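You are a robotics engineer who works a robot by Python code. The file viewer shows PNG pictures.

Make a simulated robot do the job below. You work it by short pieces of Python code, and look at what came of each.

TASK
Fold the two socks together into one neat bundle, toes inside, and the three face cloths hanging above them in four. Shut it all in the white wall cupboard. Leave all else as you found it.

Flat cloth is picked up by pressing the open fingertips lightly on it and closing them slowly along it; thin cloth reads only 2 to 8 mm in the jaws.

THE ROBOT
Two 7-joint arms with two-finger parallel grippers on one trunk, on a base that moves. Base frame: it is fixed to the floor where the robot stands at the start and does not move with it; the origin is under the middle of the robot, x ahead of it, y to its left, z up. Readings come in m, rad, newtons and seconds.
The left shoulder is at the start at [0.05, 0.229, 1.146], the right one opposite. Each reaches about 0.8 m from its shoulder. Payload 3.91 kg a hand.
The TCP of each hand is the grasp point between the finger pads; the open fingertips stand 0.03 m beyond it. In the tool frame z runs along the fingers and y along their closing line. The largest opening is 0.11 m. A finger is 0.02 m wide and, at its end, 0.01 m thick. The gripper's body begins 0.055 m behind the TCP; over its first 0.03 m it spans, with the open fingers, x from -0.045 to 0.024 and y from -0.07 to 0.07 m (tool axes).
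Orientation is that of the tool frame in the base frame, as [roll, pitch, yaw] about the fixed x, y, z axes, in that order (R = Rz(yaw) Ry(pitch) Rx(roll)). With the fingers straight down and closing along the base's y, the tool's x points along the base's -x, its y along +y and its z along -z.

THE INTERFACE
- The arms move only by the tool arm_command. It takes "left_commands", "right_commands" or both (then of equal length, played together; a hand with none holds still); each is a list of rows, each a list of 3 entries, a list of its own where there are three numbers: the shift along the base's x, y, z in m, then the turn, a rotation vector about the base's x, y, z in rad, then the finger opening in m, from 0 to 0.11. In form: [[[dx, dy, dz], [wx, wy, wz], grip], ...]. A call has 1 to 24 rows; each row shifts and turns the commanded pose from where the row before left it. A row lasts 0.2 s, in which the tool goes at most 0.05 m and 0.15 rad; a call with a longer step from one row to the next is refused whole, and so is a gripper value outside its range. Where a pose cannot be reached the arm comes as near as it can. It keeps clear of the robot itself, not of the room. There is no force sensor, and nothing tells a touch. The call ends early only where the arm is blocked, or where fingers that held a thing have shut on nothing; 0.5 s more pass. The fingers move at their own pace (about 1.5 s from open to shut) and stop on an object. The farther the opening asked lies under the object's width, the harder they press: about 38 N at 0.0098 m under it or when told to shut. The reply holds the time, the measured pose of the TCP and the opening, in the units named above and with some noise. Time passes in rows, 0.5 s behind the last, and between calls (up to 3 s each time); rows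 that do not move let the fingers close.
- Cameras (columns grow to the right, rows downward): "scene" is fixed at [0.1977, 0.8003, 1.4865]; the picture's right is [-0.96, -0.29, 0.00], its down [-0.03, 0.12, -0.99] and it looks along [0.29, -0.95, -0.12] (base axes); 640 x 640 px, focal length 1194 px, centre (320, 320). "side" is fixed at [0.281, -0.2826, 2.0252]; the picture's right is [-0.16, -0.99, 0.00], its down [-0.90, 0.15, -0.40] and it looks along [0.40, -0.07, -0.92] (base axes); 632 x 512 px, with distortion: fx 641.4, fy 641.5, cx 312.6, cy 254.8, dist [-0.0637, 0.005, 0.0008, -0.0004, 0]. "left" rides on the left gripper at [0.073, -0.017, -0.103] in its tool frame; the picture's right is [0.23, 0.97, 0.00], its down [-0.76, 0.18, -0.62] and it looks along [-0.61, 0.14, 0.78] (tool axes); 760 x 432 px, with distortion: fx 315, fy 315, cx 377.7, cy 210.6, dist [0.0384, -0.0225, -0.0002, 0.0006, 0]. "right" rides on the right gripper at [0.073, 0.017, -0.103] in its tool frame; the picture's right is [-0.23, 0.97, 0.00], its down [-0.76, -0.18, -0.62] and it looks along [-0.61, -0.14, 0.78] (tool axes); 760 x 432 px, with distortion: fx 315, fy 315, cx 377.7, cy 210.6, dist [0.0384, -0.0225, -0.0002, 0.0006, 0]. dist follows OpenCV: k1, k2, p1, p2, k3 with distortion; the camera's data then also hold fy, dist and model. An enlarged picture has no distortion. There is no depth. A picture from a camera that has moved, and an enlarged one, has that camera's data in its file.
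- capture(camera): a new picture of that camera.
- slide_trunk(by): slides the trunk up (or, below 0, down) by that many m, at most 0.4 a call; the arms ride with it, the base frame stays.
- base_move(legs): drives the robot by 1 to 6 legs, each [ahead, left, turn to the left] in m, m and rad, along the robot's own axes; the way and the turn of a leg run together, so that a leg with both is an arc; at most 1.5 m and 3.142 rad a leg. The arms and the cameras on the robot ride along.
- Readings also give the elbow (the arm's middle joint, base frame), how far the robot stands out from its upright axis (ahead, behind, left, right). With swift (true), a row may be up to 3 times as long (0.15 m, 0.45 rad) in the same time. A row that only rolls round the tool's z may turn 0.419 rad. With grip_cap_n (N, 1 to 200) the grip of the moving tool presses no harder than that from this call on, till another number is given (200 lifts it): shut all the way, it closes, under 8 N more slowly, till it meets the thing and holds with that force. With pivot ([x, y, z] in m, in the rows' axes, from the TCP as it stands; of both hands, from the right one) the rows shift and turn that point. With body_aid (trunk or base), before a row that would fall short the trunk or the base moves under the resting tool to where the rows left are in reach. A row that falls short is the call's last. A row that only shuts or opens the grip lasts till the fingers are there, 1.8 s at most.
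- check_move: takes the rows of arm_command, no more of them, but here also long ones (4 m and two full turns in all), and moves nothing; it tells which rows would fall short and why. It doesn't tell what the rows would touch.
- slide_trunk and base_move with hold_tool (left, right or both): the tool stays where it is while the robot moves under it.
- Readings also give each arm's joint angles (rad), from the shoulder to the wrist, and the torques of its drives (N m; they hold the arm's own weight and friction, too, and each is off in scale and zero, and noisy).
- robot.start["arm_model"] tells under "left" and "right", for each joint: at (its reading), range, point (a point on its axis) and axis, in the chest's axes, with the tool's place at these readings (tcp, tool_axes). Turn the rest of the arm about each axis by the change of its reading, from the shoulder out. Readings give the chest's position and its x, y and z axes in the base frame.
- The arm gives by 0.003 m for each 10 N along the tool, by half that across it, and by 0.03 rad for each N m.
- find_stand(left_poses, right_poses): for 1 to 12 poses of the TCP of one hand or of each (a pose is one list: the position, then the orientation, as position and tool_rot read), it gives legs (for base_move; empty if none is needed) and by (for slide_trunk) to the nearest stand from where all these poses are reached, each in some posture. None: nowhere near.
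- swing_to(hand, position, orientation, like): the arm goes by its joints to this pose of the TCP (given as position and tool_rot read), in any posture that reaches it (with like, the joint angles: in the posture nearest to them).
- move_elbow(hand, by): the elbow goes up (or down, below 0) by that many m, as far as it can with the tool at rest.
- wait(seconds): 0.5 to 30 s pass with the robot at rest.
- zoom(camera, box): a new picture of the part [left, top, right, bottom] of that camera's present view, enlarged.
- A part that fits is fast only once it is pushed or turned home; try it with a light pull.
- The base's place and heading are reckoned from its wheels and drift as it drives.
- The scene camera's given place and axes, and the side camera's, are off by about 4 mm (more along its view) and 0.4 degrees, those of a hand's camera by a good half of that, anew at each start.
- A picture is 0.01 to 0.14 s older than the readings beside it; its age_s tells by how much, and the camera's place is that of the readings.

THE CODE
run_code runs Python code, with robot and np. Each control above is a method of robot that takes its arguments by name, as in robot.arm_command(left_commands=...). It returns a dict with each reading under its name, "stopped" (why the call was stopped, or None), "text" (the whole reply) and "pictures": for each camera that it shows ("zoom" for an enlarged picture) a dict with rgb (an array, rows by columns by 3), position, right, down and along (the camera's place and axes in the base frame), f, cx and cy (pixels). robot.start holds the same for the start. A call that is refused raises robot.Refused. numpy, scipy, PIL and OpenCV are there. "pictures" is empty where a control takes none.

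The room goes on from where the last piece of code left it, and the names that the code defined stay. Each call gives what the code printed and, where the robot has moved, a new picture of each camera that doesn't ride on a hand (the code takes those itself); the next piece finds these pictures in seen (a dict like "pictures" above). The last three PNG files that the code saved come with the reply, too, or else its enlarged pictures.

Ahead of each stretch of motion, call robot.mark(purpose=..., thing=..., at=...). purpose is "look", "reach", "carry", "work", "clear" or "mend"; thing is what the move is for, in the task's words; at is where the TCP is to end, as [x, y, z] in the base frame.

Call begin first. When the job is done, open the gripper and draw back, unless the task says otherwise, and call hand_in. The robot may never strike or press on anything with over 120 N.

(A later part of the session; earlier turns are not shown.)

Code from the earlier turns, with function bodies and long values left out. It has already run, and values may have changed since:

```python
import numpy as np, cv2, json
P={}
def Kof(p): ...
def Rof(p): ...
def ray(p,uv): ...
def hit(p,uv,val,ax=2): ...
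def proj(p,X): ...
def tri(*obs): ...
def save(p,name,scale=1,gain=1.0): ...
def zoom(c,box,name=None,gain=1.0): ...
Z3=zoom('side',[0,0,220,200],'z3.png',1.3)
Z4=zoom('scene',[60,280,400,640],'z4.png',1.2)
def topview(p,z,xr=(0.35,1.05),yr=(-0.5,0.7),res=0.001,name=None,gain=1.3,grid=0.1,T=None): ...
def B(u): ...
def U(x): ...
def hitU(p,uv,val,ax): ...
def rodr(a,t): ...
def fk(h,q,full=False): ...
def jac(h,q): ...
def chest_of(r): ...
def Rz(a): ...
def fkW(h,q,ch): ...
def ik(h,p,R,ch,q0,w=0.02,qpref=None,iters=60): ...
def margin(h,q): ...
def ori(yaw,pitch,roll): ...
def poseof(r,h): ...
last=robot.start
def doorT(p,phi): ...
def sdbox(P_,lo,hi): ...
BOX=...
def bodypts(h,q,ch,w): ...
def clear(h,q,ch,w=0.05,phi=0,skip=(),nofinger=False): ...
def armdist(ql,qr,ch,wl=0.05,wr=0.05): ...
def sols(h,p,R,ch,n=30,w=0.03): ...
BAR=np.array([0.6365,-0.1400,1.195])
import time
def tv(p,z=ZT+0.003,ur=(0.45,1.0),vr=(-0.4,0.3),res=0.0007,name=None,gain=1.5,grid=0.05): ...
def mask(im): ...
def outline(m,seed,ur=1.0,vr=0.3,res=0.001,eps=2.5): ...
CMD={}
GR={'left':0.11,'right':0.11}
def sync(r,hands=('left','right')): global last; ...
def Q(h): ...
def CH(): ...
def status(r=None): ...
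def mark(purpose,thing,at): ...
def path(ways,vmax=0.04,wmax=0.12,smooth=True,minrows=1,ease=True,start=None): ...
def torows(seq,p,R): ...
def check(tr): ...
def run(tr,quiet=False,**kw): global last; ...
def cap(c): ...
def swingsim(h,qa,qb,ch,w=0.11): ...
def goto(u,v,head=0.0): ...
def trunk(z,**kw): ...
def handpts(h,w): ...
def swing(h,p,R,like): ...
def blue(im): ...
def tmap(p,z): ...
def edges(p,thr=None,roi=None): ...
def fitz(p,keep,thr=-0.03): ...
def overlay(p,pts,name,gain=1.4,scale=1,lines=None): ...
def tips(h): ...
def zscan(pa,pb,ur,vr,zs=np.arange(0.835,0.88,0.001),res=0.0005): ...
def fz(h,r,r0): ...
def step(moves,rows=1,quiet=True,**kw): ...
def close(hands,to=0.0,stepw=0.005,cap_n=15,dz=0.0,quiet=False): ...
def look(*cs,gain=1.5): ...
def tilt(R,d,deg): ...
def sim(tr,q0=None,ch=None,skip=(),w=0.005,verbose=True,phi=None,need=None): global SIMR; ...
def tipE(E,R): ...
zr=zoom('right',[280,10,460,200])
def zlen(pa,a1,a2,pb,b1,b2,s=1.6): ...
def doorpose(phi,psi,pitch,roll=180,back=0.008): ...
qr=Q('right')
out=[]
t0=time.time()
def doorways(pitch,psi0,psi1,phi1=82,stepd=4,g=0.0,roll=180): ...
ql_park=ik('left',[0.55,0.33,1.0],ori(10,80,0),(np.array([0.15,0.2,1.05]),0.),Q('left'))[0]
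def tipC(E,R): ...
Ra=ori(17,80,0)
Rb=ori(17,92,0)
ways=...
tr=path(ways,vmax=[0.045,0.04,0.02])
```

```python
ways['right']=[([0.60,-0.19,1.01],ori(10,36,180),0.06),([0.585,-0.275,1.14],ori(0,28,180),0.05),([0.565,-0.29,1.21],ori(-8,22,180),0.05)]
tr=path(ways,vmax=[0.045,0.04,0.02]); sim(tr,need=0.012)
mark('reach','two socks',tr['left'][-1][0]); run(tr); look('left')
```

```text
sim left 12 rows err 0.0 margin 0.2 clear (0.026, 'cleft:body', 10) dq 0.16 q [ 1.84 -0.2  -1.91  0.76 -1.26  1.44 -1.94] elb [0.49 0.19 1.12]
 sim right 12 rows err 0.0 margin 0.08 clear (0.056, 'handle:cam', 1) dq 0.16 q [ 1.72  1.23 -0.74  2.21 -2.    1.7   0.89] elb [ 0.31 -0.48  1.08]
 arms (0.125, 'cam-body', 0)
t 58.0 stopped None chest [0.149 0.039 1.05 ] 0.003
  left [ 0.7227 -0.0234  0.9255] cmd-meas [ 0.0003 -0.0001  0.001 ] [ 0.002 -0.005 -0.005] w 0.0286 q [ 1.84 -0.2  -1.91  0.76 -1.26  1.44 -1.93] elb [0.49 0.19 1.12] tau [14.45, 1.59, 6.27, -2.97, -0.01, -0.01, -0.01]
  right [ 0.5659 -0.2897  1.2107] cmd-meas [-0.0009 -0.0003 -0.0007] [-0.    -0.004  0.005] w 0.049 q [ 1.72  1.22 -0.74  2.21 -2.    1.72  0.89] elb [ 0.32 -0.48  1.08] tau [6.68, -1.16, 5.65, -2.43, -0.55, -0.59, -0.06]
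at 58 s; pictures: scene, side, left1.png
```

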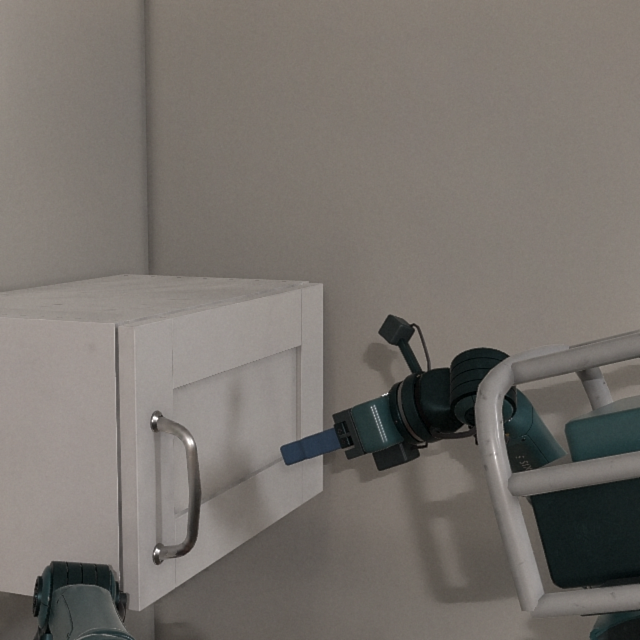

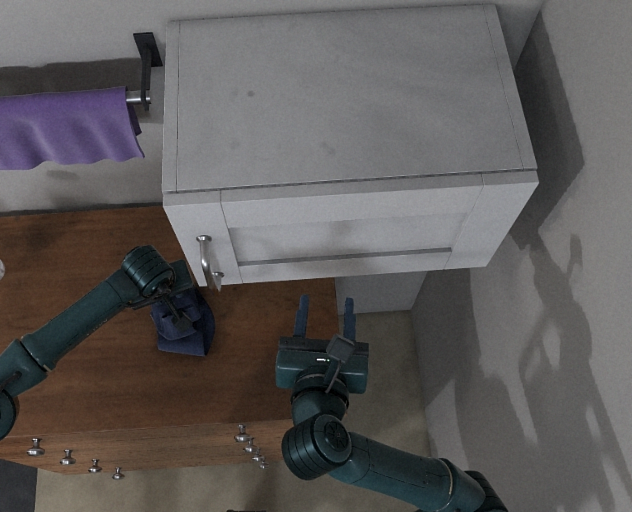

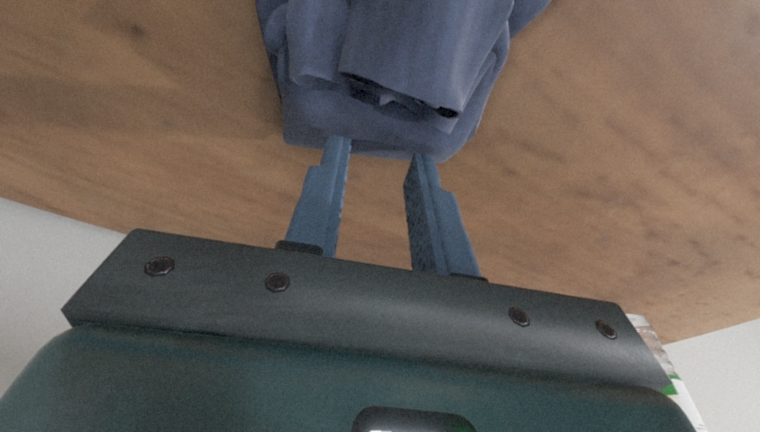

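```python
s_=lambda x:((x[0]+0.5)/1.6-0.5,(x[1]+0.5)/1.6-0.5)
for a,b in (((340,70),(645,193)),((462,113),(390,238)),((289,72),(727,143)),((283,142),(722,34)),((135,30),(1086,106))):
    X,e=tri((P['left_'],a),(zr,s_(b))); print(U(X),e)
ways={'left':[(tipC([0.70,-0.03,0.894],Ra),ori(17,84,0),0.028),(tipC([0.655,-0.044,0.893],Rb),Rb,0.028),(tipC([0.62,-0.055,0.886],Rb),Rb,0.028),(tipC([0.585,-0.06,0.886],Rb),Rb,0.028)]}
tr=path(ways,vmax=0.014); sim(tr,need=0.008)
```

```text
[ 0.6826 -0.0553  0.9241] [0.0028, 0.0028]
[ 0.6814 -0.0081  0.9128] [0.0045, 0.0045]
[ 0.6879 -0.0681  0.929 ] [0.0023, 0.0023]
[ 0.719  -0.0629  0.9196] [0.002, 0.002]
[ 0.73   -0.128   0.8841] [0.0003, 0.0003]
 sim left 12 rows err 0.0 margin 0.21 clear (0.018, 'door:body', 5) dq 0.06 q [ 1.89 -0.09 -1.81  1.27 -1.15  1.42 -1.56] elb [0.49 0.22 1.14]
 arms (0.148, 'body-body', 11)
at 58 s; pictures: none, as the robot has not moved
```

```python
ways['left']+= [([0.565,-0.02,0.96],ori(14,86,0),0.04),([0.55,0.12,1.0],ori(10,80,0),0.05)]
tr=path(ways,vmax=[0.014]*4+[0.035,0.045]); sim(tr,need=0.008)
mark('work','two socks',ways['left'][3][0]); run(tr)
z=zoom('side',[110,265,240,395],'z1.png',1.8); tv(z,z=0.87,ur=(0.56,0.80),vr=(-0.15,0.10),res=0.0003,name='t1.png',gain=1.9,grid=0.02); look('left')
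```

```text
sim left 17 rows err 0.0 margin 0.21 clear (0.018, 'door:body', 5) dq 0.15 q [ 2.17  0.51 -1.78  1.93 -1.23  1.47 -1.61] elb [0.43 0.4  1.2 ]
 arms (0.142, 'body-body', 11)
t 61.9 stopped None chest [0.149 0.039 1.05 ] 0.003
  left [0.5505 0.1207 0.9997] cmd-meas [-0.0005 -0.0007  0.0003] [ 0.006 -0.003 -0.002] w 0.049 q [ 2.2   0.5  -1.83  1.93 -1.2   1.44 -1.62] elb [0.43 0.4  1.21] tau [9.43, -0.22, 7.89, -3.27, -0.01, 0.1, -0.03]
  right [ 0.5658 -0.2901  1.2105] cmd-meas [-0.0008  0.0001 -0.0005] [-0.    -0.004  0.003] w 0.049 q [ 1.72  1.22 -0.74  2.21 -2.    1.71  0.89] elb [ 0.32 -0.48  1.08] tau [7.29, -1.75, 4.9, -2.87, -0.68, -0.48, 0.02]
at 62 s; pictures: scene, side, z1.png, t1.png, left1.png
```

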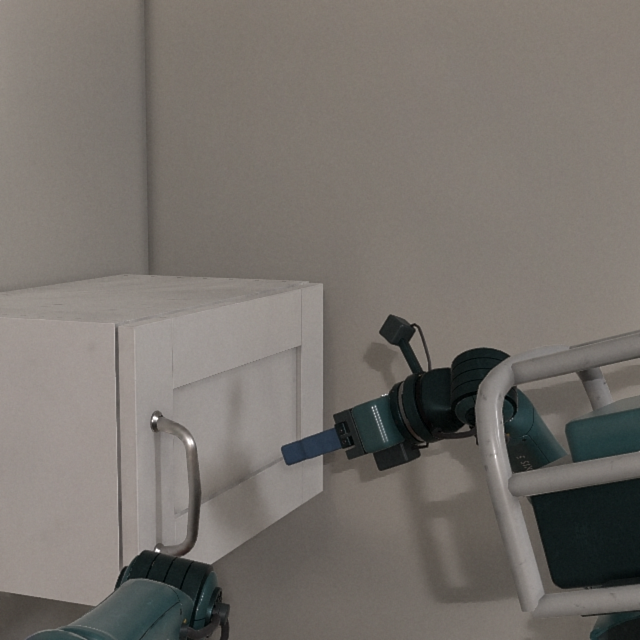

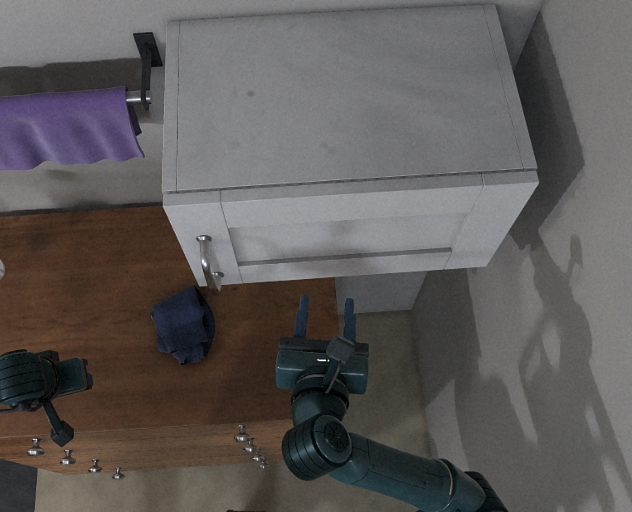

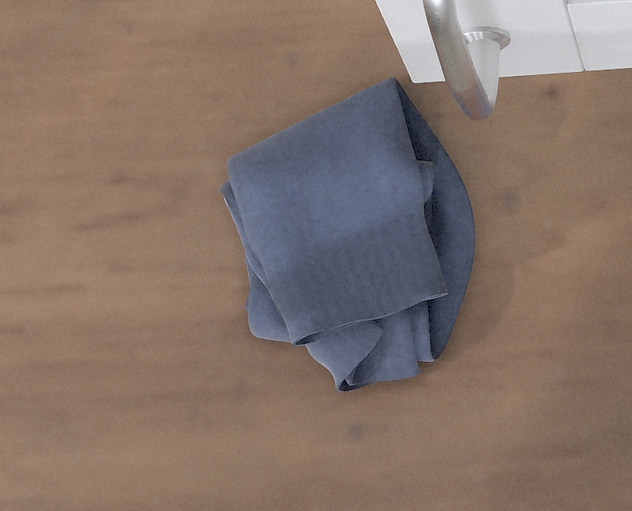

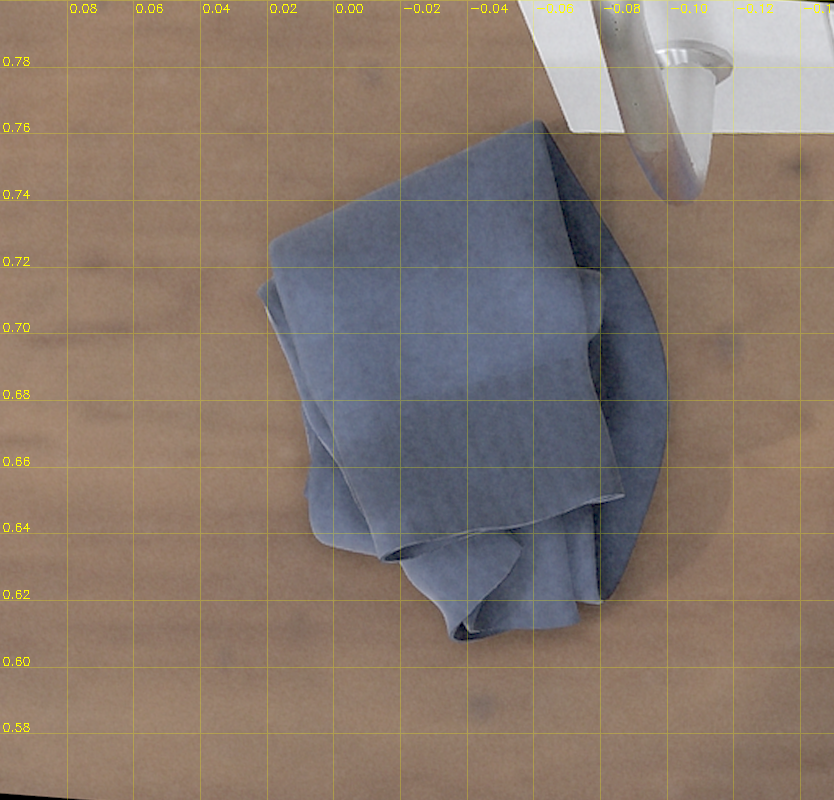

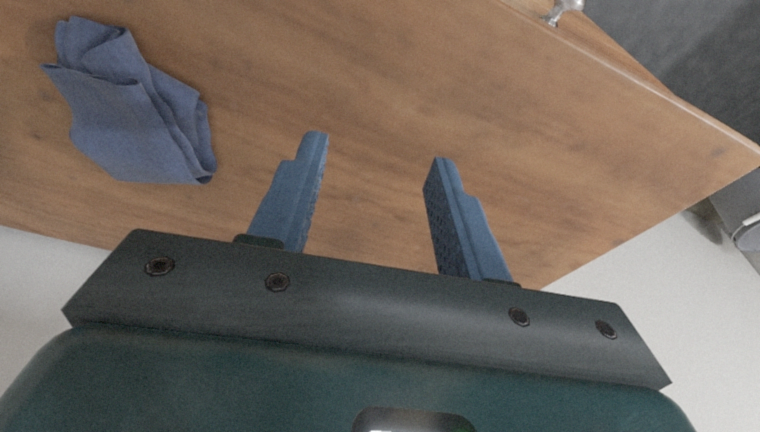

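```python
mark('reach','white wall cupboard door',[0.517,-0.13,1.21])
goto(0.10,0.20)
look('right',gain=1.1)
zs_=zoom('scene',[100,330,420,620]); overlay(zs_,tips('right')+[BAR],'z1.png',gain=1.2)
zd=zoom('side',[140,200,300,420]); overlay(zd,tips('right')+[BAR],'z2.png',gain=1.4)
```

```text
t 64.2 stopped None chest [0.1   0.203 1.05 ] -0.004
  left [0.502  0.281  0.9993] cmd-meas [0. 0. 0.] [0. 0. 0.] w 0.049 q [ 2.2   0.5  -1.83  1.93 -1.2   1.44 -1.62] elb [0.38 0.56 1.21] tau [10.24, -0.34, 8.3, -3.44, -0.05, 0.01, 0.01]
  right [ 0.5145 -0.129   1.2105] cmd-meas [0. 0. 0.] [0. 0. 0.] w 0.049 q [ 1.72  1.22 -0.74  2.21 -2.    1.71  0.89] elb [ 0.26 -0.31  1.08] tau [6.57, -1.18, 5.23, -2.81, -0.62, -0.51, 0.0]
at 64 s; pictures: scene, side, right1.png, z1.png, z2.png
```

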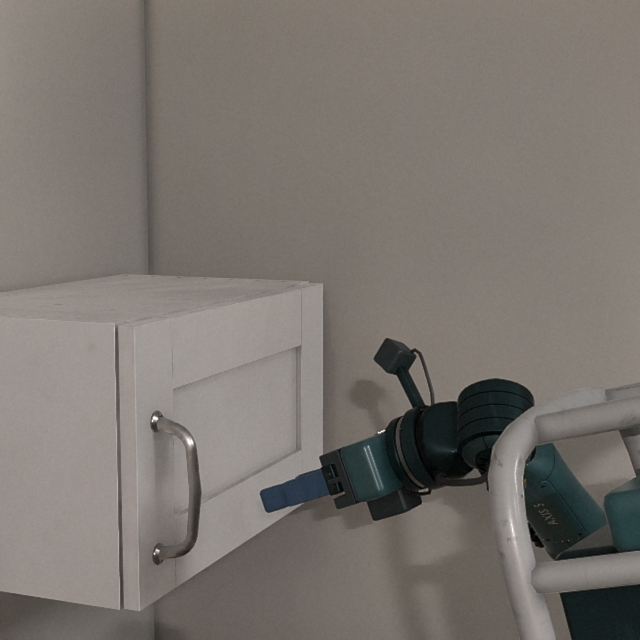

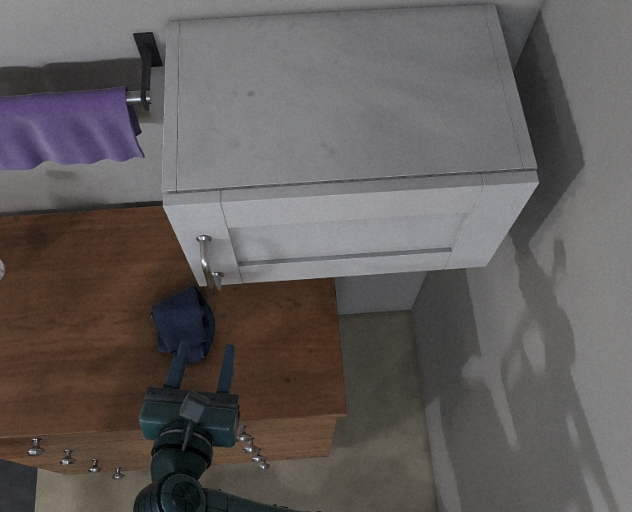

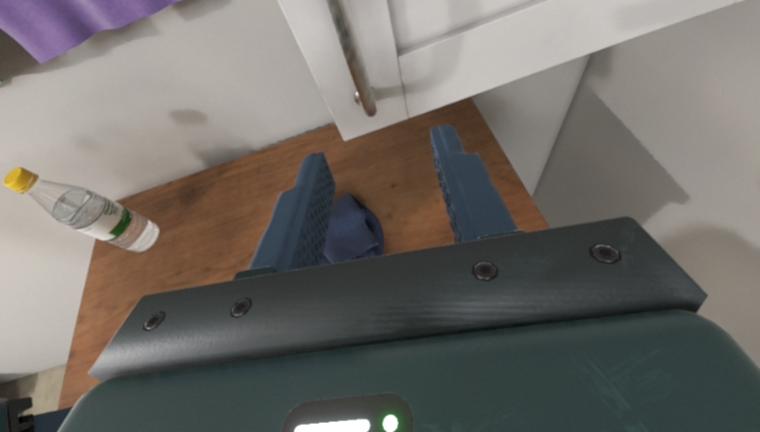

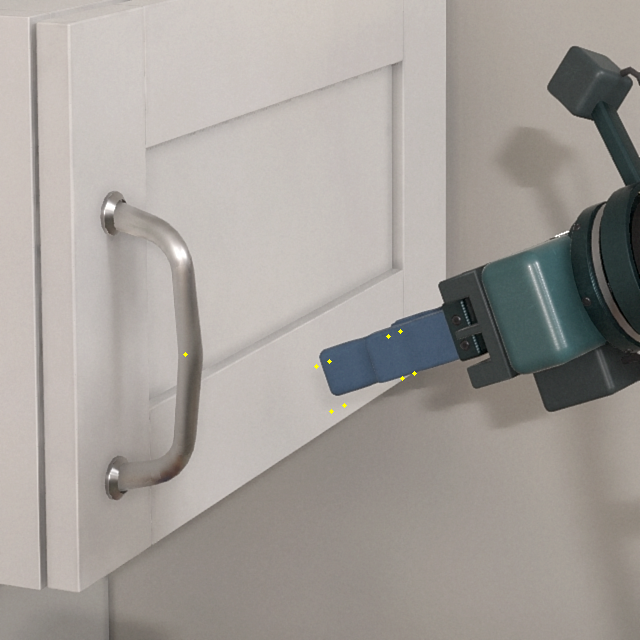

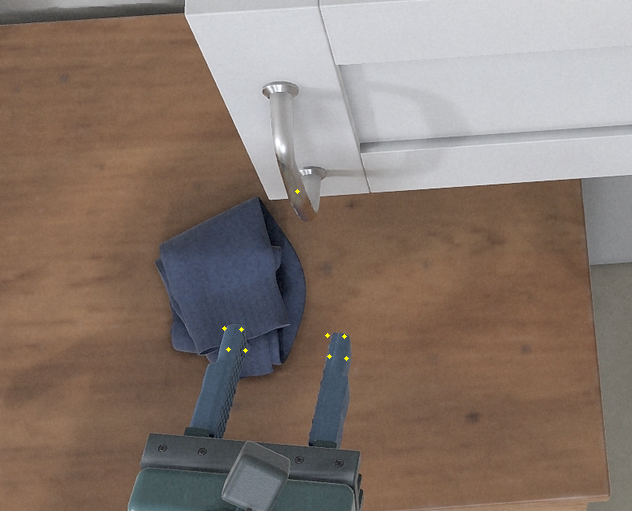

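```python
p=P['right_']
print('door BL',hitU(p,(344,140),0.6735,0),U(tri((p,(344,140)),(Z4,(160,588)))[0]),tri((p,(344,140)),(Z4,(160,588)))[1])
print('bar',hitU(p,(345,35),0.634,0),hitU(p,(358,75),0.634,0))
print('door bottom far',hitU(p,(720,5),0.6735,0))
print('purple corner',hitU(p,(44,62),0.87,0),U(tri((p,(44,62)),(Z3,(24,432)))[0]),tri((p,(44,62)),(Z3,(24,432)))[1])
print('bottle cap',hitU(p,(19,180),0.83,0),'base',hitU(p,(143,236),0.86,2))
BAR=np.array([0.634,-0.139,1.19])
p0,R0=doorpose(0,-8,22)
tr=path({'right':[(p0-R0[:,2]*0.05,R0,0.045),(p0,R0,0.045)]},vmax=[0.035,0.02]); qs=sim(tr,skip=('handle',),need=0.02)
seq,ph=doorways(22,-8,-4,phi1=80); sim({'right':seq},q0=qs,skip=('handle',),phi=ph)
check({'right':tr['right'][-1:]+seq})
```

```text
door BL [ 0.6735 -0.1041  1.0848] [ 0.6724 -0.1042  1.0876] [0.0013, 0.0013]
bar [ 0.634  -0.1368  1.2067] [ 0.634  -0.137   1.1782]
door bottom far [ 0.6735 -0.4669  1.0933]
purple corner [0.87   0.2091 1.1614] [0.865  0.2025 1.1636] [0.0021, 0.0021]
bottle cap [0.83   0.3686 1.0562] base [0.8234 0.3532 0.86  ]
 sim right 6 rows err 0.0 margin 0.32 clear (0.087, 'door:body', 5) dq 0.09 q [ 1.62  1.08 -0.87  1.93 -2.22  1.49  0.78] elb [ 0.31 -0.29  1.07]
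 arms (0.276, 'body-body', 0)
 sim right 20 rows err 0.0 margin 0.24 clear (0.023, 'door:body', 19) dq 0.18 q [ 1.69  1.96 -0.62  1.06 -1.28  1.63 -0.69] elb [ 0.04 -0.32  1.05]
 arms (0.292, 'body-body', 0)
every row is in reach
at 64 s; pictures: scene, side
```

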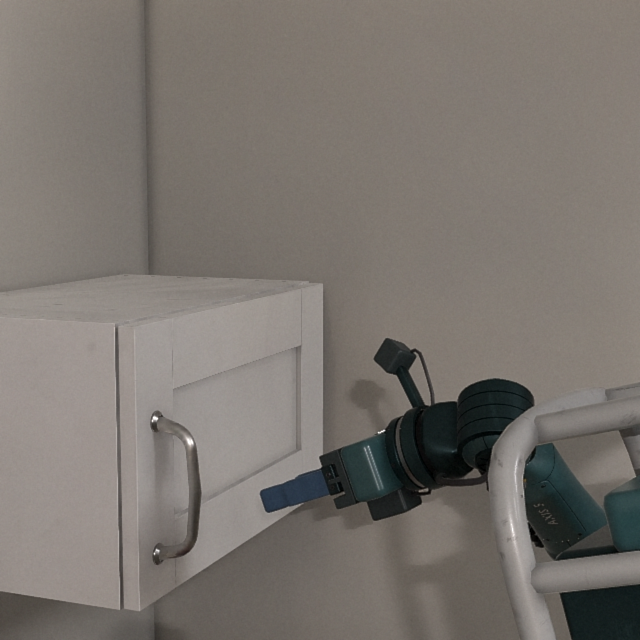

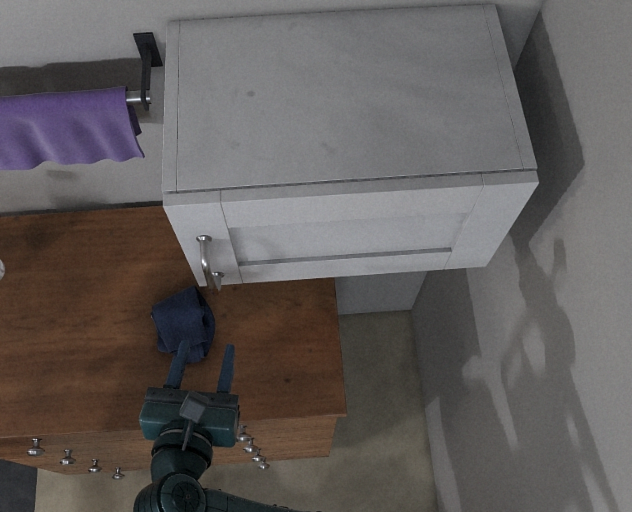

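```python
BAR=np.array([0.634,-0.1375,1.19]); HINGE=np.array([0.689,-0.554])
p0,R0=doorpose(0,-8,22)
tr=path({'right':[(p0-R0[:,2]*0.05,R0,0.045),(p0,R0,0.035)]},vmax=[0.035,0.02]); tr['right'].append((p0,R0,0.0))
mark('reach','white wall cupboard door',p0); run(tr,grip_cap_n=35)
def doorseq(phis,g=0.0): return [doorpose(f,-8+4*f/80,22)+(g,) for f in phis]
mark('work','white wall cupboard door',doorpose(20,-7,22)[0])
run({'right':doorseq([0.7,1.5,3,5,8,12,16,20])}); look('right',gain=1.1)
```

```text
t 66.5 stopped None chest [0.1   0.203 1.05 ] -0.004
  left [0.5019 0.2815 0.9993] cmd-meas [ 0.     -0.0005  0.    ] [ 0.    -0.002 -0.001] w 0.049 q [ 2.2   0.5  -1.83  1.93 -1.2   1.44 -1.62] elb [0.38 0.56 1.21] tau [10.33, 0.08, 8.35, -3.39, -0.07, 0.03, -0.02]
  right [ 0.6267 -0.1355  1.1926] cmd-meas [-0.0001 -0.0009  0.0004] [ 0.005 -0.    -0.002] w 0.0113 q [ 1.6   1.06 -0.84  1.93 -2.23  1.5   0.77] elb [ 0.31 -0.29  1.07] tau [9.88, 0.05, 7.31, -1.75, -0.9, -0.34, 0.06]
t 68.6 stopped None chest [0.1   0.204 1.049] -0.004
  left [0.5019 0.2819 0.9992] cmd-meas [ 0.0001 -0.0009  0.0001] [ 0.002 -0.002 -0.001] w 0.049 q [ 2.2   0.5  -1.83  1.93 -1.2   1.44 -1.62] elb [0.38 0.56 1.21] tau [10.45, -0.19, 8.34, -3.16, -0.08, -0.04, 0.03]
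  right [ 0.487  -0.1753  1.1912] cmd-meas [ 0.0005 -0.0052  0.0018] [ 0.012  0.001 -0.009] w 0.0114 q [ 1.57  1.53 -0.64  2.26 -1.84  1.47  0.77] elb [ 0.17 -0.34  1.07] tau [5.97, 1.33, 7.73, -7.65, -2.25, -0.39, 0.53]
at 69 s; pictures: scene, side, right1.png
```

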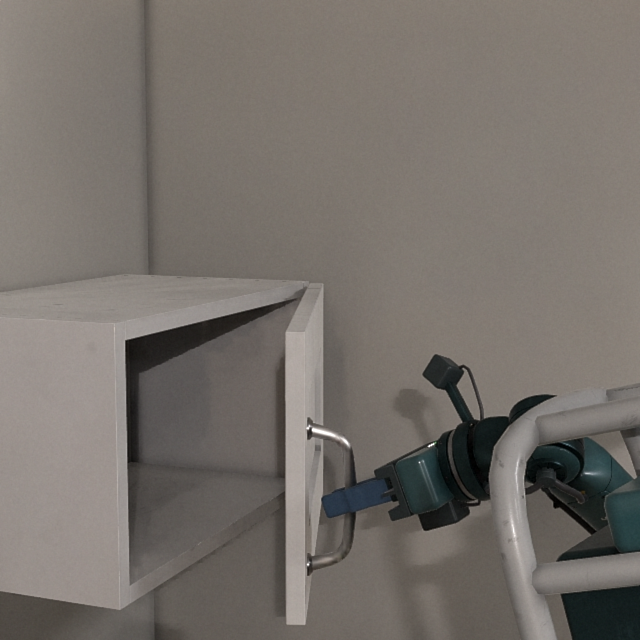

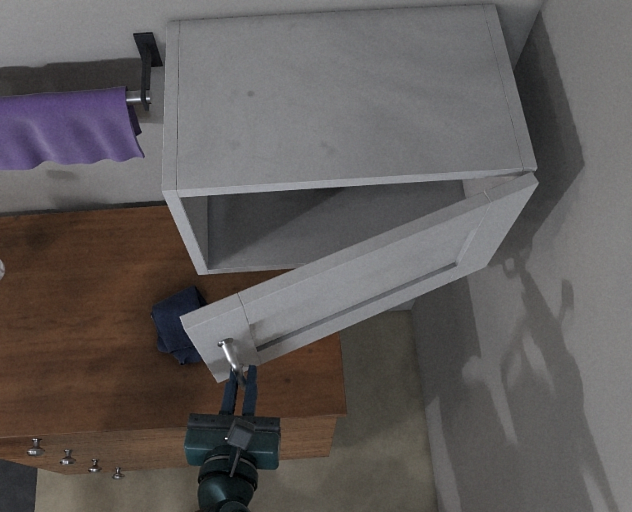

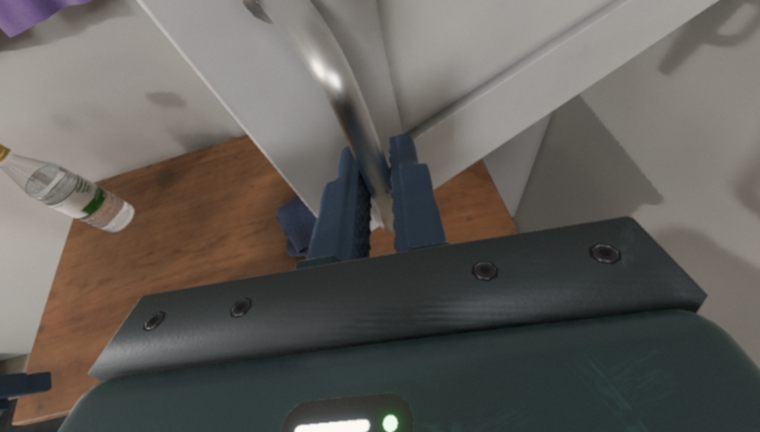

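```python
HINGE=np.array([0.673,-0.557])
print(doorpose(20,-7,22)[0],poseof(last,'right')[0])
ph=np.r_[np.arange(24,81,4),82]
seq=doorseq(ph); qs=sim({'right':seq},skip=('handle',),phi=ph)
p1,R1,_=seq[-1]; print(p1,doorT([0.6745,-0.107,0],82),doorT([0.693,-0.107,0],82))
for W in ([(p1-R1[:,2]*0.05+[0,0,-0.012],R1,0.03),([0.175,-0.485,1.17],ori(-32,24,180),0.03),([0.205,-0.42,1.16],ori(-45,26,180),0.04),([0.30,-0.34,1.13],ori(-38,30,180),0.06),([0.48,-0.2,1.03],ori(-10,38,180),0.09),([0.63,-0.05,0.97],ori(10,42,180),0.11)],):
    tr=path({'right':W},start={'right':(p1,R1,0.03)}); sim(tr,q0=qs,phi=82)
    print(min((clear('right',ik('right',p,R,CH(),qs['right'],w=0)[0],CH(),g,82,skip=('handle',))+(i,) for i,(p,R,g) in enumerate(tr['right'][:12]))))
check({'right':seq[::2]+tr['right'][1::2]})
```

```text
[ 0.4855 -0.1752  1.193 ] [ 0.487  -0.1753  1.1912]
 sim right 16 rows err 0.0 margin 0.22 clear (0.023, 'door:body', 15) dq 0.17 q [ 1.66  1.99 -0.6   1.04 -1.25  1.65 -0.71] elb [ 0.03 -0.31  1.05]
 arms (0.293, 'cam-upper', 0)
[ 0.2448 -0.5367  1.193 ] [ 0.2276 -0.4929  0.    ] [ 0.2302 -0.4746  0.    ]
 sim right 24 rows err 0.0 margin 0.07 clear (0.03, 'rwall:body', 0) dq 0.26 q [ 1.43  1.12 -1.24  2.06 -2.11  1.17  0.81] elb [ 0.3  -0.3   1.03]
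 arms (0.211, 'body-body', 23)
(0.015, 'door:finger', 3)
every row is in reach
at 69 s; pictures: scene, side
```

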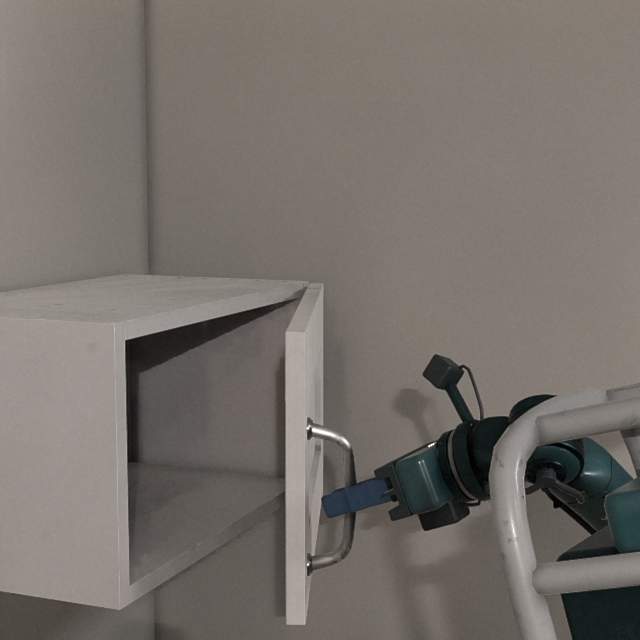

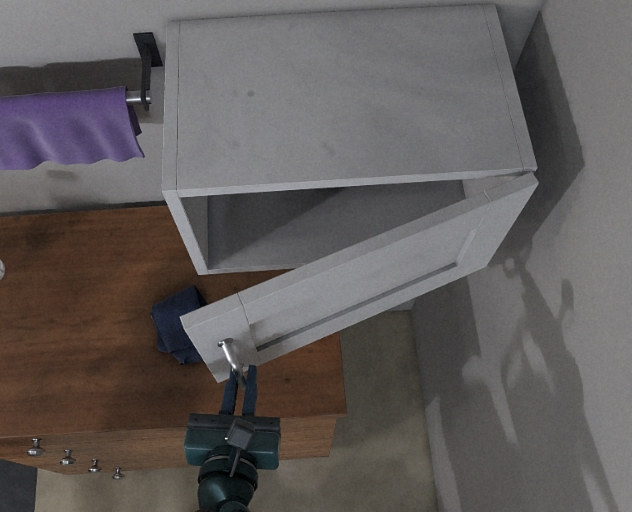

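```python
ph=np.r_[22,np.arange(26,79,4),80.5,81.5]
mark('work','white wall cupboard door',doorpose(81.5,-4,22)[0])
run({'right':doorseq(ph)}); PHI=81.5; look('right',gain=1.2)
```

```text
t 72.9 stopped None chest [0.1   0.203 1.05 ] -0.005
  left [0.502  0.2807 0.9993] cmd-meas [-0.      0.0003  0.    ] [ 0.001  0.    -0.001] w 0.049 q [ 2.2   0.5  -1.83  1.93 -1.2   1.44 -1.62] elb [0.38 0.56 1.21] tau [10.19, -0.05, 8.63, -3.31, -0.07, 0.05, 0.0]
  right [ 0.245  -0.5339  1.1922] cmd-meas [-0.      0.0009  0.0008] [-0.002  0.002 -0.006] w 0.0119 q [ 1.71  1.99 -0.61  1.06 -1.27  1.66 -0.69] elb [ 0.03 -0.31  1.05] tau [-3.07, -2.93, 5.34, 4.25, 0.5, -1.16, 0.14]
at 73 s; pictures: scene, side, right1.png
```

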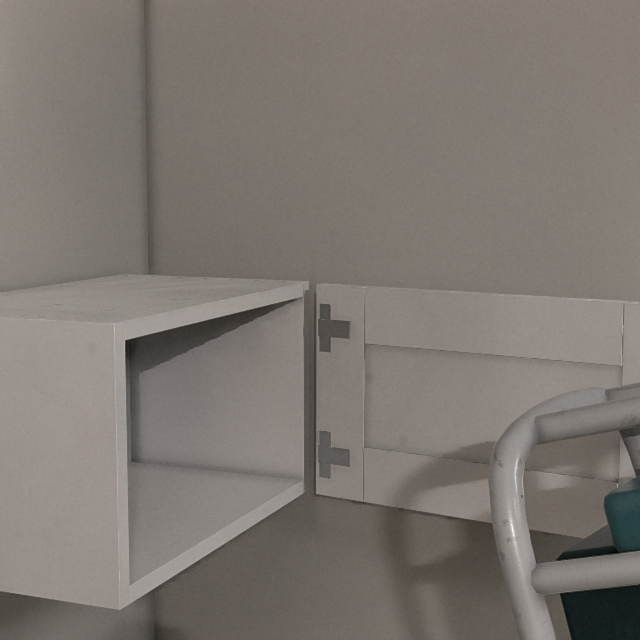

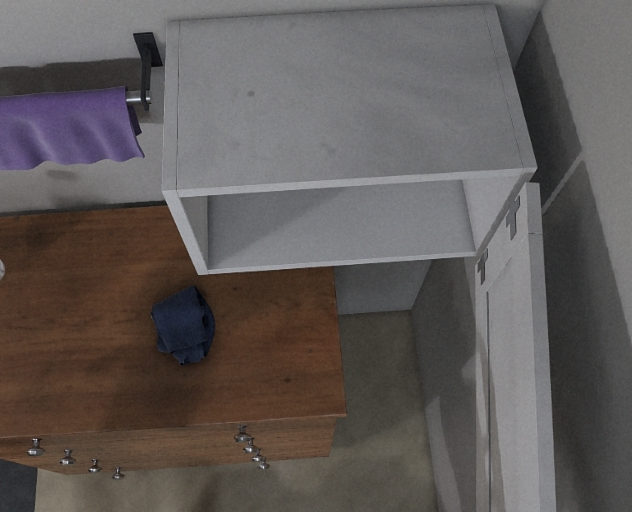

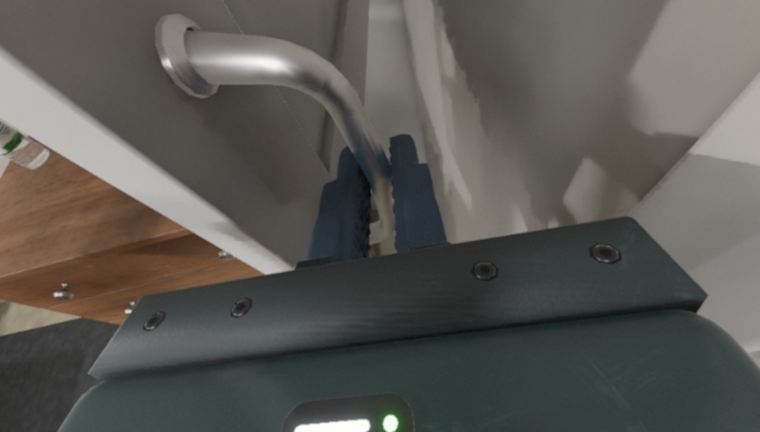

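```python
p1,R1=CMD['right']
mark('clear','white wall cupboard door',[0.55,0.0,1.0])
W=[(p1-R1[:,2]*0.052+[0,0,-0.012],R1,0.028),([0.172,-0.485,1.17],ori(-32,24,180),0.028),([0.205,-0.42,1.16],ori(-45,26,180),0.04),([0.30,-0.33,1.13],ori(-38,30,180),0.06),([0.46,-0.16,1.05],ori(-10,38,180),0.09),([0.575,0.0,0.985],ori(14,42,180),0.11)]
GR['right']=0.028
tr=path({'right':W},vmax=[0.025,0.035,0.04,0.045,0.047,0.047],wmax=0.135); tr['right'].insert(0,(p1,R1,0.028)); print(len(tr['right'])); sim(tr,need=0.015)
run(tr); look('right',gain=1.4)
```

```text
23
 sim right 23 rows err 0.0012 margin 0.0 clear (0.024, 'door:body', 0) dq 0.27 q [ 1.39  1.08 -1.13  2.26 -2.11  1.32  0.92] elb [ 0.31 -0.29  1.03]
 arms (0.153, 'body-body', 22)
t 78.2 stopped None chest [0.1   0.203 1.048] -0.005
  left [0.5021 0.281  0.9993] cmd-meas [-0.0001 -0.      0.    ] [ 0.001  0.    -0.001] w 0.049 q [ 2.21  0.5  -1.83  1.93 -1.2   1.44 -1.62] elb [0.38 0.56 1.21] tau [9.66, 0.42, 8.5, -3.24, -0.05, -0.03, -0.04]
  right [0.5763 0.001  0.985 ] cmd-meas [-0.0013 -0.001   0.    ] [ 0.003 -0.002  0.005] w 0.11 q [ 1.58  1.1  -1.34  2.26 -2.09  1.25  0.98] elb [ 0.31 -0.29  1.05] tau [8.79, -0.29, 8.22, -0.49, -0.62, -0.46, 0.06]
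at 78 s; pictures: scene, side, right1.png
```

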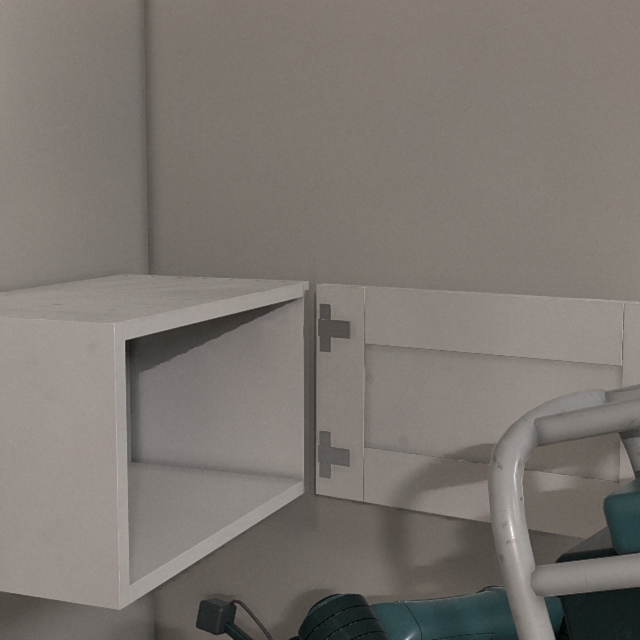

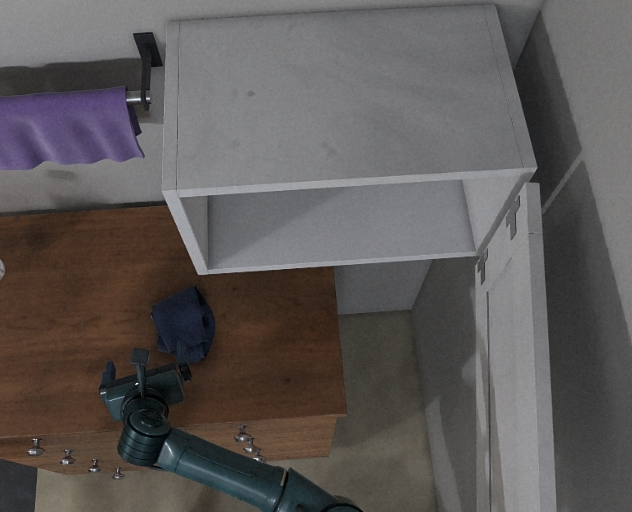

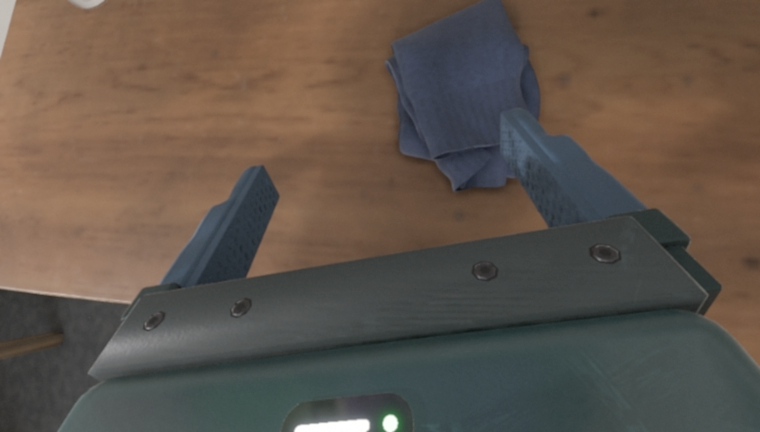

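```python
mark('reach','sock bundle',[0.626,-0.06,0.985])
goto(0.15,0.14)
a=zoom('scene',[100,440,330,630],'z1.png',1.3); b=zoom('side',[160,160,500,290],'z2.png',1.2)
S2=cap('side'); SC2=cap('scene')
print('in BL',U(tri((SC2,(130,586)),(S2,(209,269)))[0]),'in BR',U(tri((SC2,(304,481)),(S2,(474,251)))[0]))
print('in TL',U(tri((SC2,(125,340)),(S2,(178,198)))[0]),'in TR',U(tri((SC2,(304,290)),(S2,(522,174)))[0]))
print('back BR',hitU(SC2,(132,462),1.104,2))
look('right'); tv(P['right_'],z=0.868,ur=(0.56,0.80),vr=(-0.15,0.10),res=0.0003,name='t1.png',gain=1.7,grid=0.02);
```

```text
t 79.6 stopped None chest [0.149 0.142 1.049] -0.0
  left [0.5505 0.222  0.9991] cmd-meas [0. 0. 0.] [0. 0. 0.] w 0.049 q [ 2.2   0.5  -1.83  1.93 -1.2   1.44 -1.62] elb [0.43 0.5  1.21] tau [10.12, 0.15, 8.46, -3.02, -0.08, -0.04, 0.01]
  right [ 0.6255 -0.0596  0.9857] cmd-meas [0. 0. 0.] [0. 0. 0.] w 0.11 q [ 1.58  1.11 -1.34  2.26 -2.08  1.24  0.96] elb [ 0.35 -0.36  1.05] tau [9.27, -1.0, 7.94, -0.68, -0.57, -0.37, -0.01]
in BL [ 0.696  -0.1241  1.1026] in BR [ 0.6942 -0.5419  1.103 ]
in TL [ 0.6938 -0.1206  1.3366] in TR [ 0.6931 -0.5454  1.3441]
back BR [ 0.9436 -0.5436  1.104 ]
at 80 s; pictures: scene, side, z2.png, right1.png, t1.png
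```

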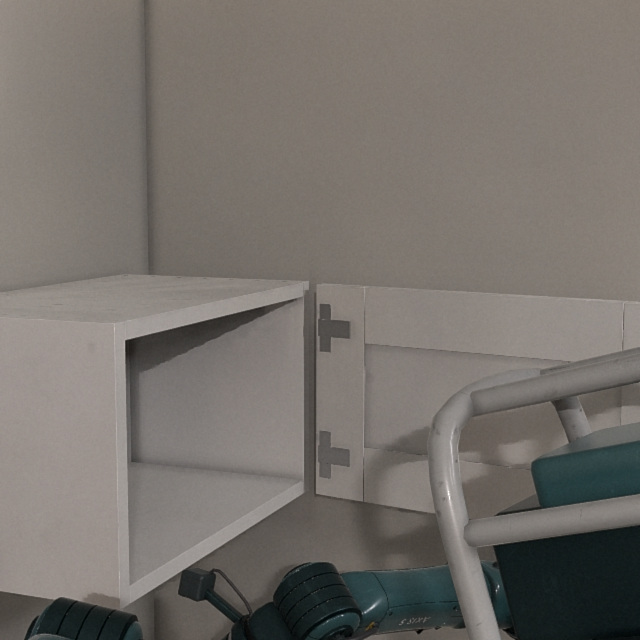

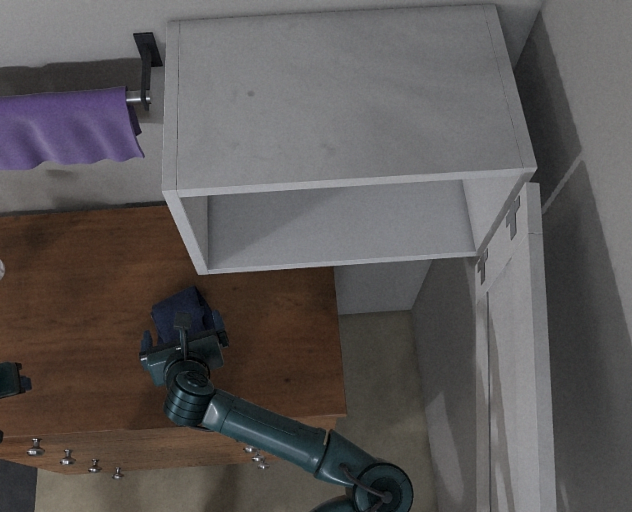

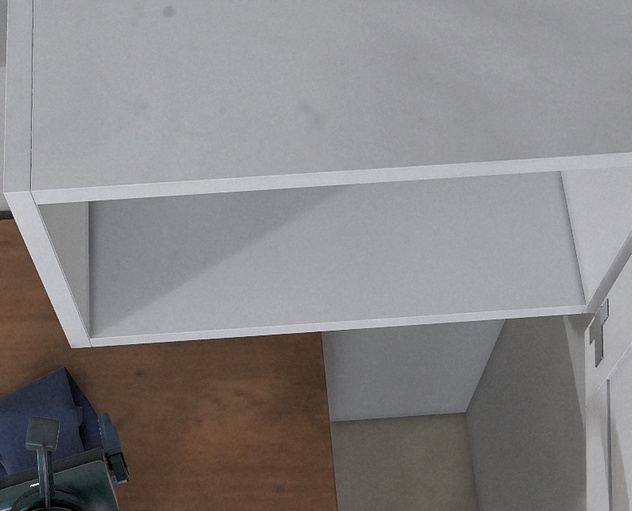

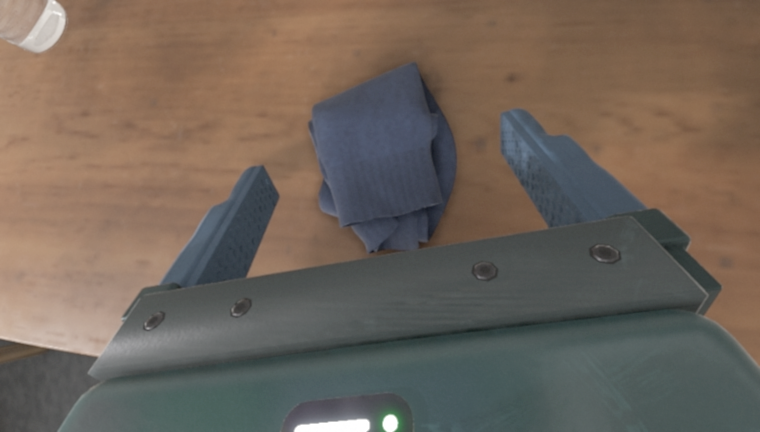

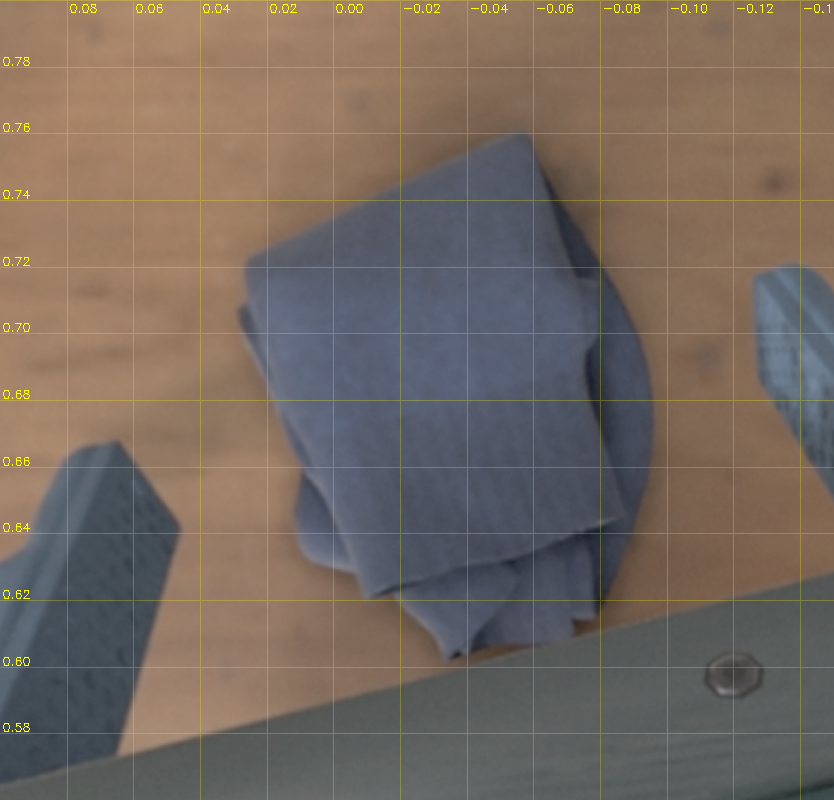

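```python
BOX['dresser']=([0.495,-0.333,0],[0.96,0.467,0.858]); BOX['cbot']=([0.692,-0.562,1.083],[0.962,-0.105,1.103]); BOX['ctop']=([0.692,-0.562,1.333],[0.962,-0.105,1.355])
BOX['cleft']=([0.692,-0.124,1.083],[0.962,-0.104,1.355]); BOX['cright']=([0.692,-0.562,1.083],[0.962,-0.541,1.355]); BOX['bwall']=([0.955,-1,0],[2,3,3]); BOX['cback']=([0.94,-0.562,1.083],[0.962,-0.105,1.355])
Rg=ori(16,42,180); E=np.array([0.696,-0.034,0.861])
tr=path({'right':[(tipE(E+[-0.008,-0.002,0.04],Rg),Rg,0.11),(tipE(E+[0,0,0.008],Rg),Rg,0.11),(tipE(E,Rg),Rg,0.11)]},vmax=[0.035,0.02,0.008]); qs=sim(tr,need=0.012)
Rp=ori(-8,35,180)
carry=[(tipE([0.665,-0.04,0.93],Rg),Rg,0.03),([0.585,-0.13,1.09],ori(5,38,180),0.03),([0.575,-0.30,1.185],ori(-5,35,180),0.03),([0.64,-0.42,1.175],Rp,0.03),(tipE([0.76,-0.452,1.132],Rp),Rp,0.03),(tipE([0.805,-0.458,1.125],Rp),Rp,0.03),(tipE([0.815,-0.459,1.104],Rp),Rp,0.03)]
tr2=path({'right':carry},start={'right':tr['right'][-1]}); sim(tr2,q0=qs)
mark('reach','sock bundle',tr['right'][-1][0]); run(tr); look('right')
```

```text
sim right 6 rows err 0.0 margin 0.3 clear (0.036, 'dresser:body', 5) dq 0.08 q [ 1.39  0.98 -1.46  2.06 -2.36  1.03  0.99] elb [ 0.39 -0.33  1.02]
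 arms (0.152, 'body-body', 0)
 sim right 20 rows err 0.0 margin 0.21 clear (0.018, 'door:upper', 11) dq 0.29 q [ 1.83  0.9  -1.16  0.6  -1.8   1.11 -0.23] elb [ 0.4  -0.32  1.11]
 arms (0.147, 'body-body', 2)
t 81.9 stopped None chest [0.149 0.142 1.049] -0.0
  left [0.5505 0.2218 0.9992] cmd-meas [-0.      0.0002 -0.0001] [-0.     0.002  0.   ] w 0.049 q [ 2.2   0.5  -1.83  1.93 -1.2   1.44 -1.62] elb [0.43 0.5  1.21] tau [9.78, 0.18, 8.55, -3.21, -0.07, 0.01, 0.0]
  right [ 0.6808 -0.0373  0.8885] cmd-meas [ 0.0002 -0.001   0.    ] [-0.002 -0.002  0.002] w 0.11 q [ 1.36  0.97 -1.44  2.06 -2.36  1.05  0.98] elb [ 0.39 -0.33  1.01] tau [10.44, -0.14, 9.11, 1.41, -0.56, -0.31, 0.06]
at 82 s; pictures: scene, side, right1.png
```

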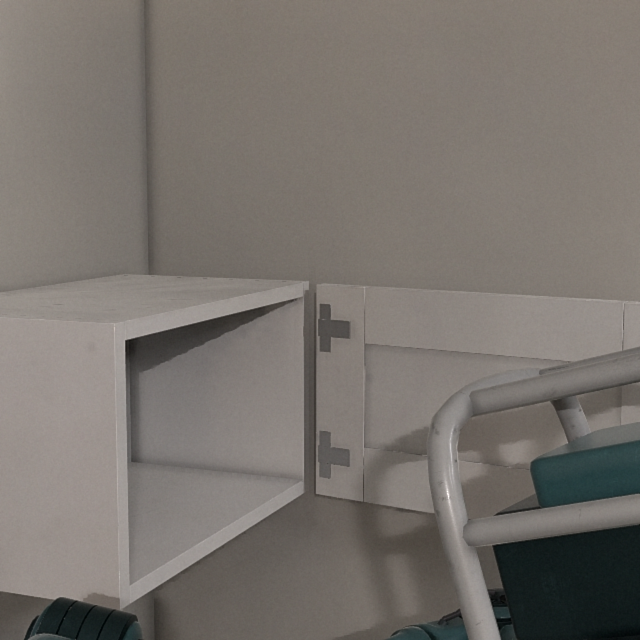

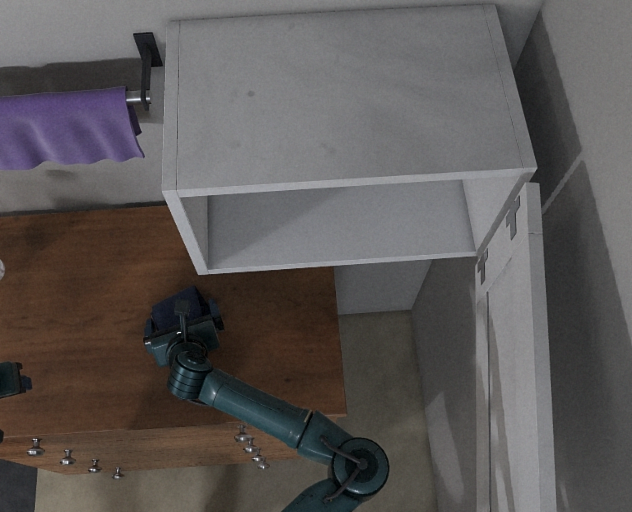

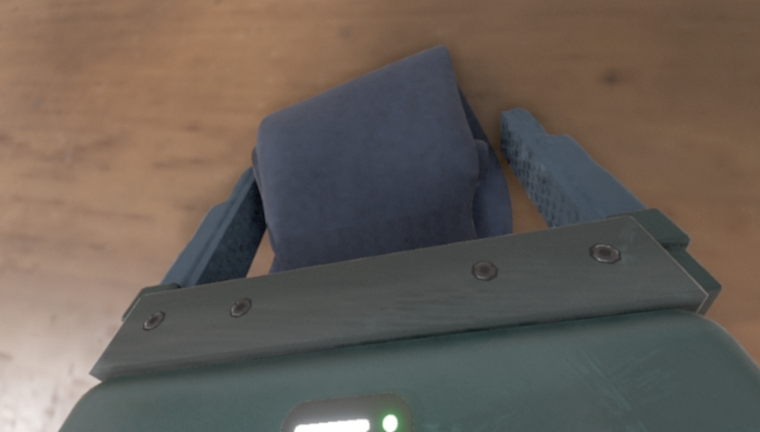

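```python
def touch(hs,press=0.0015,maxd=0.009,d=0.003):
    tot=0
    while tot<maxd:
        e={h:poseof(last,h)[0][2]-CMD[h][0][2] for h in hs}
        todo={h:(d if e[h]<0.0009 else press-e[h]) for h in hs if e[h]<press-0.0006}
        if not todo: break
        step({h:([0,0,-todo.get(h,0)],None) for h in hs}); tot+=d
    print('contact',{h:(round(poseof(last,h)[0][2],4),round(poseof(last,h)[0][2]-CMD[h][0][2],4)) for h in hs})
mark('work','sock bundle',CMD['right'][0]+[0,0,-0.003])
touch(['right'])
p,R_=CMD['right']
run({'right':[(p,R_,g) for g in np.arange(0.102,0.05,-0.007)]},grip_cap_n=10); look('right'); zoom('side',[110,265,240,395],'z1.png',1.8);
```

```text
contact {'right': (np.float64(0.888), np.float64(0.0025))}
t 87.7 stopped None chest [0.149 0.142 1.05 ] -0.0
  left [0.5502 0.222  0.9994] cmd-meas [ 0.0003 -0.0001 -0.0003] [-0.     0.002  0.   ] w 0.049 q [ 2.2   0.5  -1.83  1.93 -1.2   1.44 -1.62] elb [0.43 0.5  1.21] tau [10.03, 0.21, 8.15, -3.26, -0.09, 0.03, 0.0]
  right [ 0.6798 -0.036   0.8879] cmd-meas [ 0.0012 -0.0023 -0.0024] [-0.006  0.006 -0.003] w 0.0523 q [ 1.37  0.97 -1.46  2.07 -2.37  1.03  1.  ] elb [ 0.39 -0.33  1.01] tau [8.89, 0.45, 6.33, -0.26, -0.17, 0.19, 0.09]
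at 88 s; pictures: scene, side, right1.png, z1.png
```

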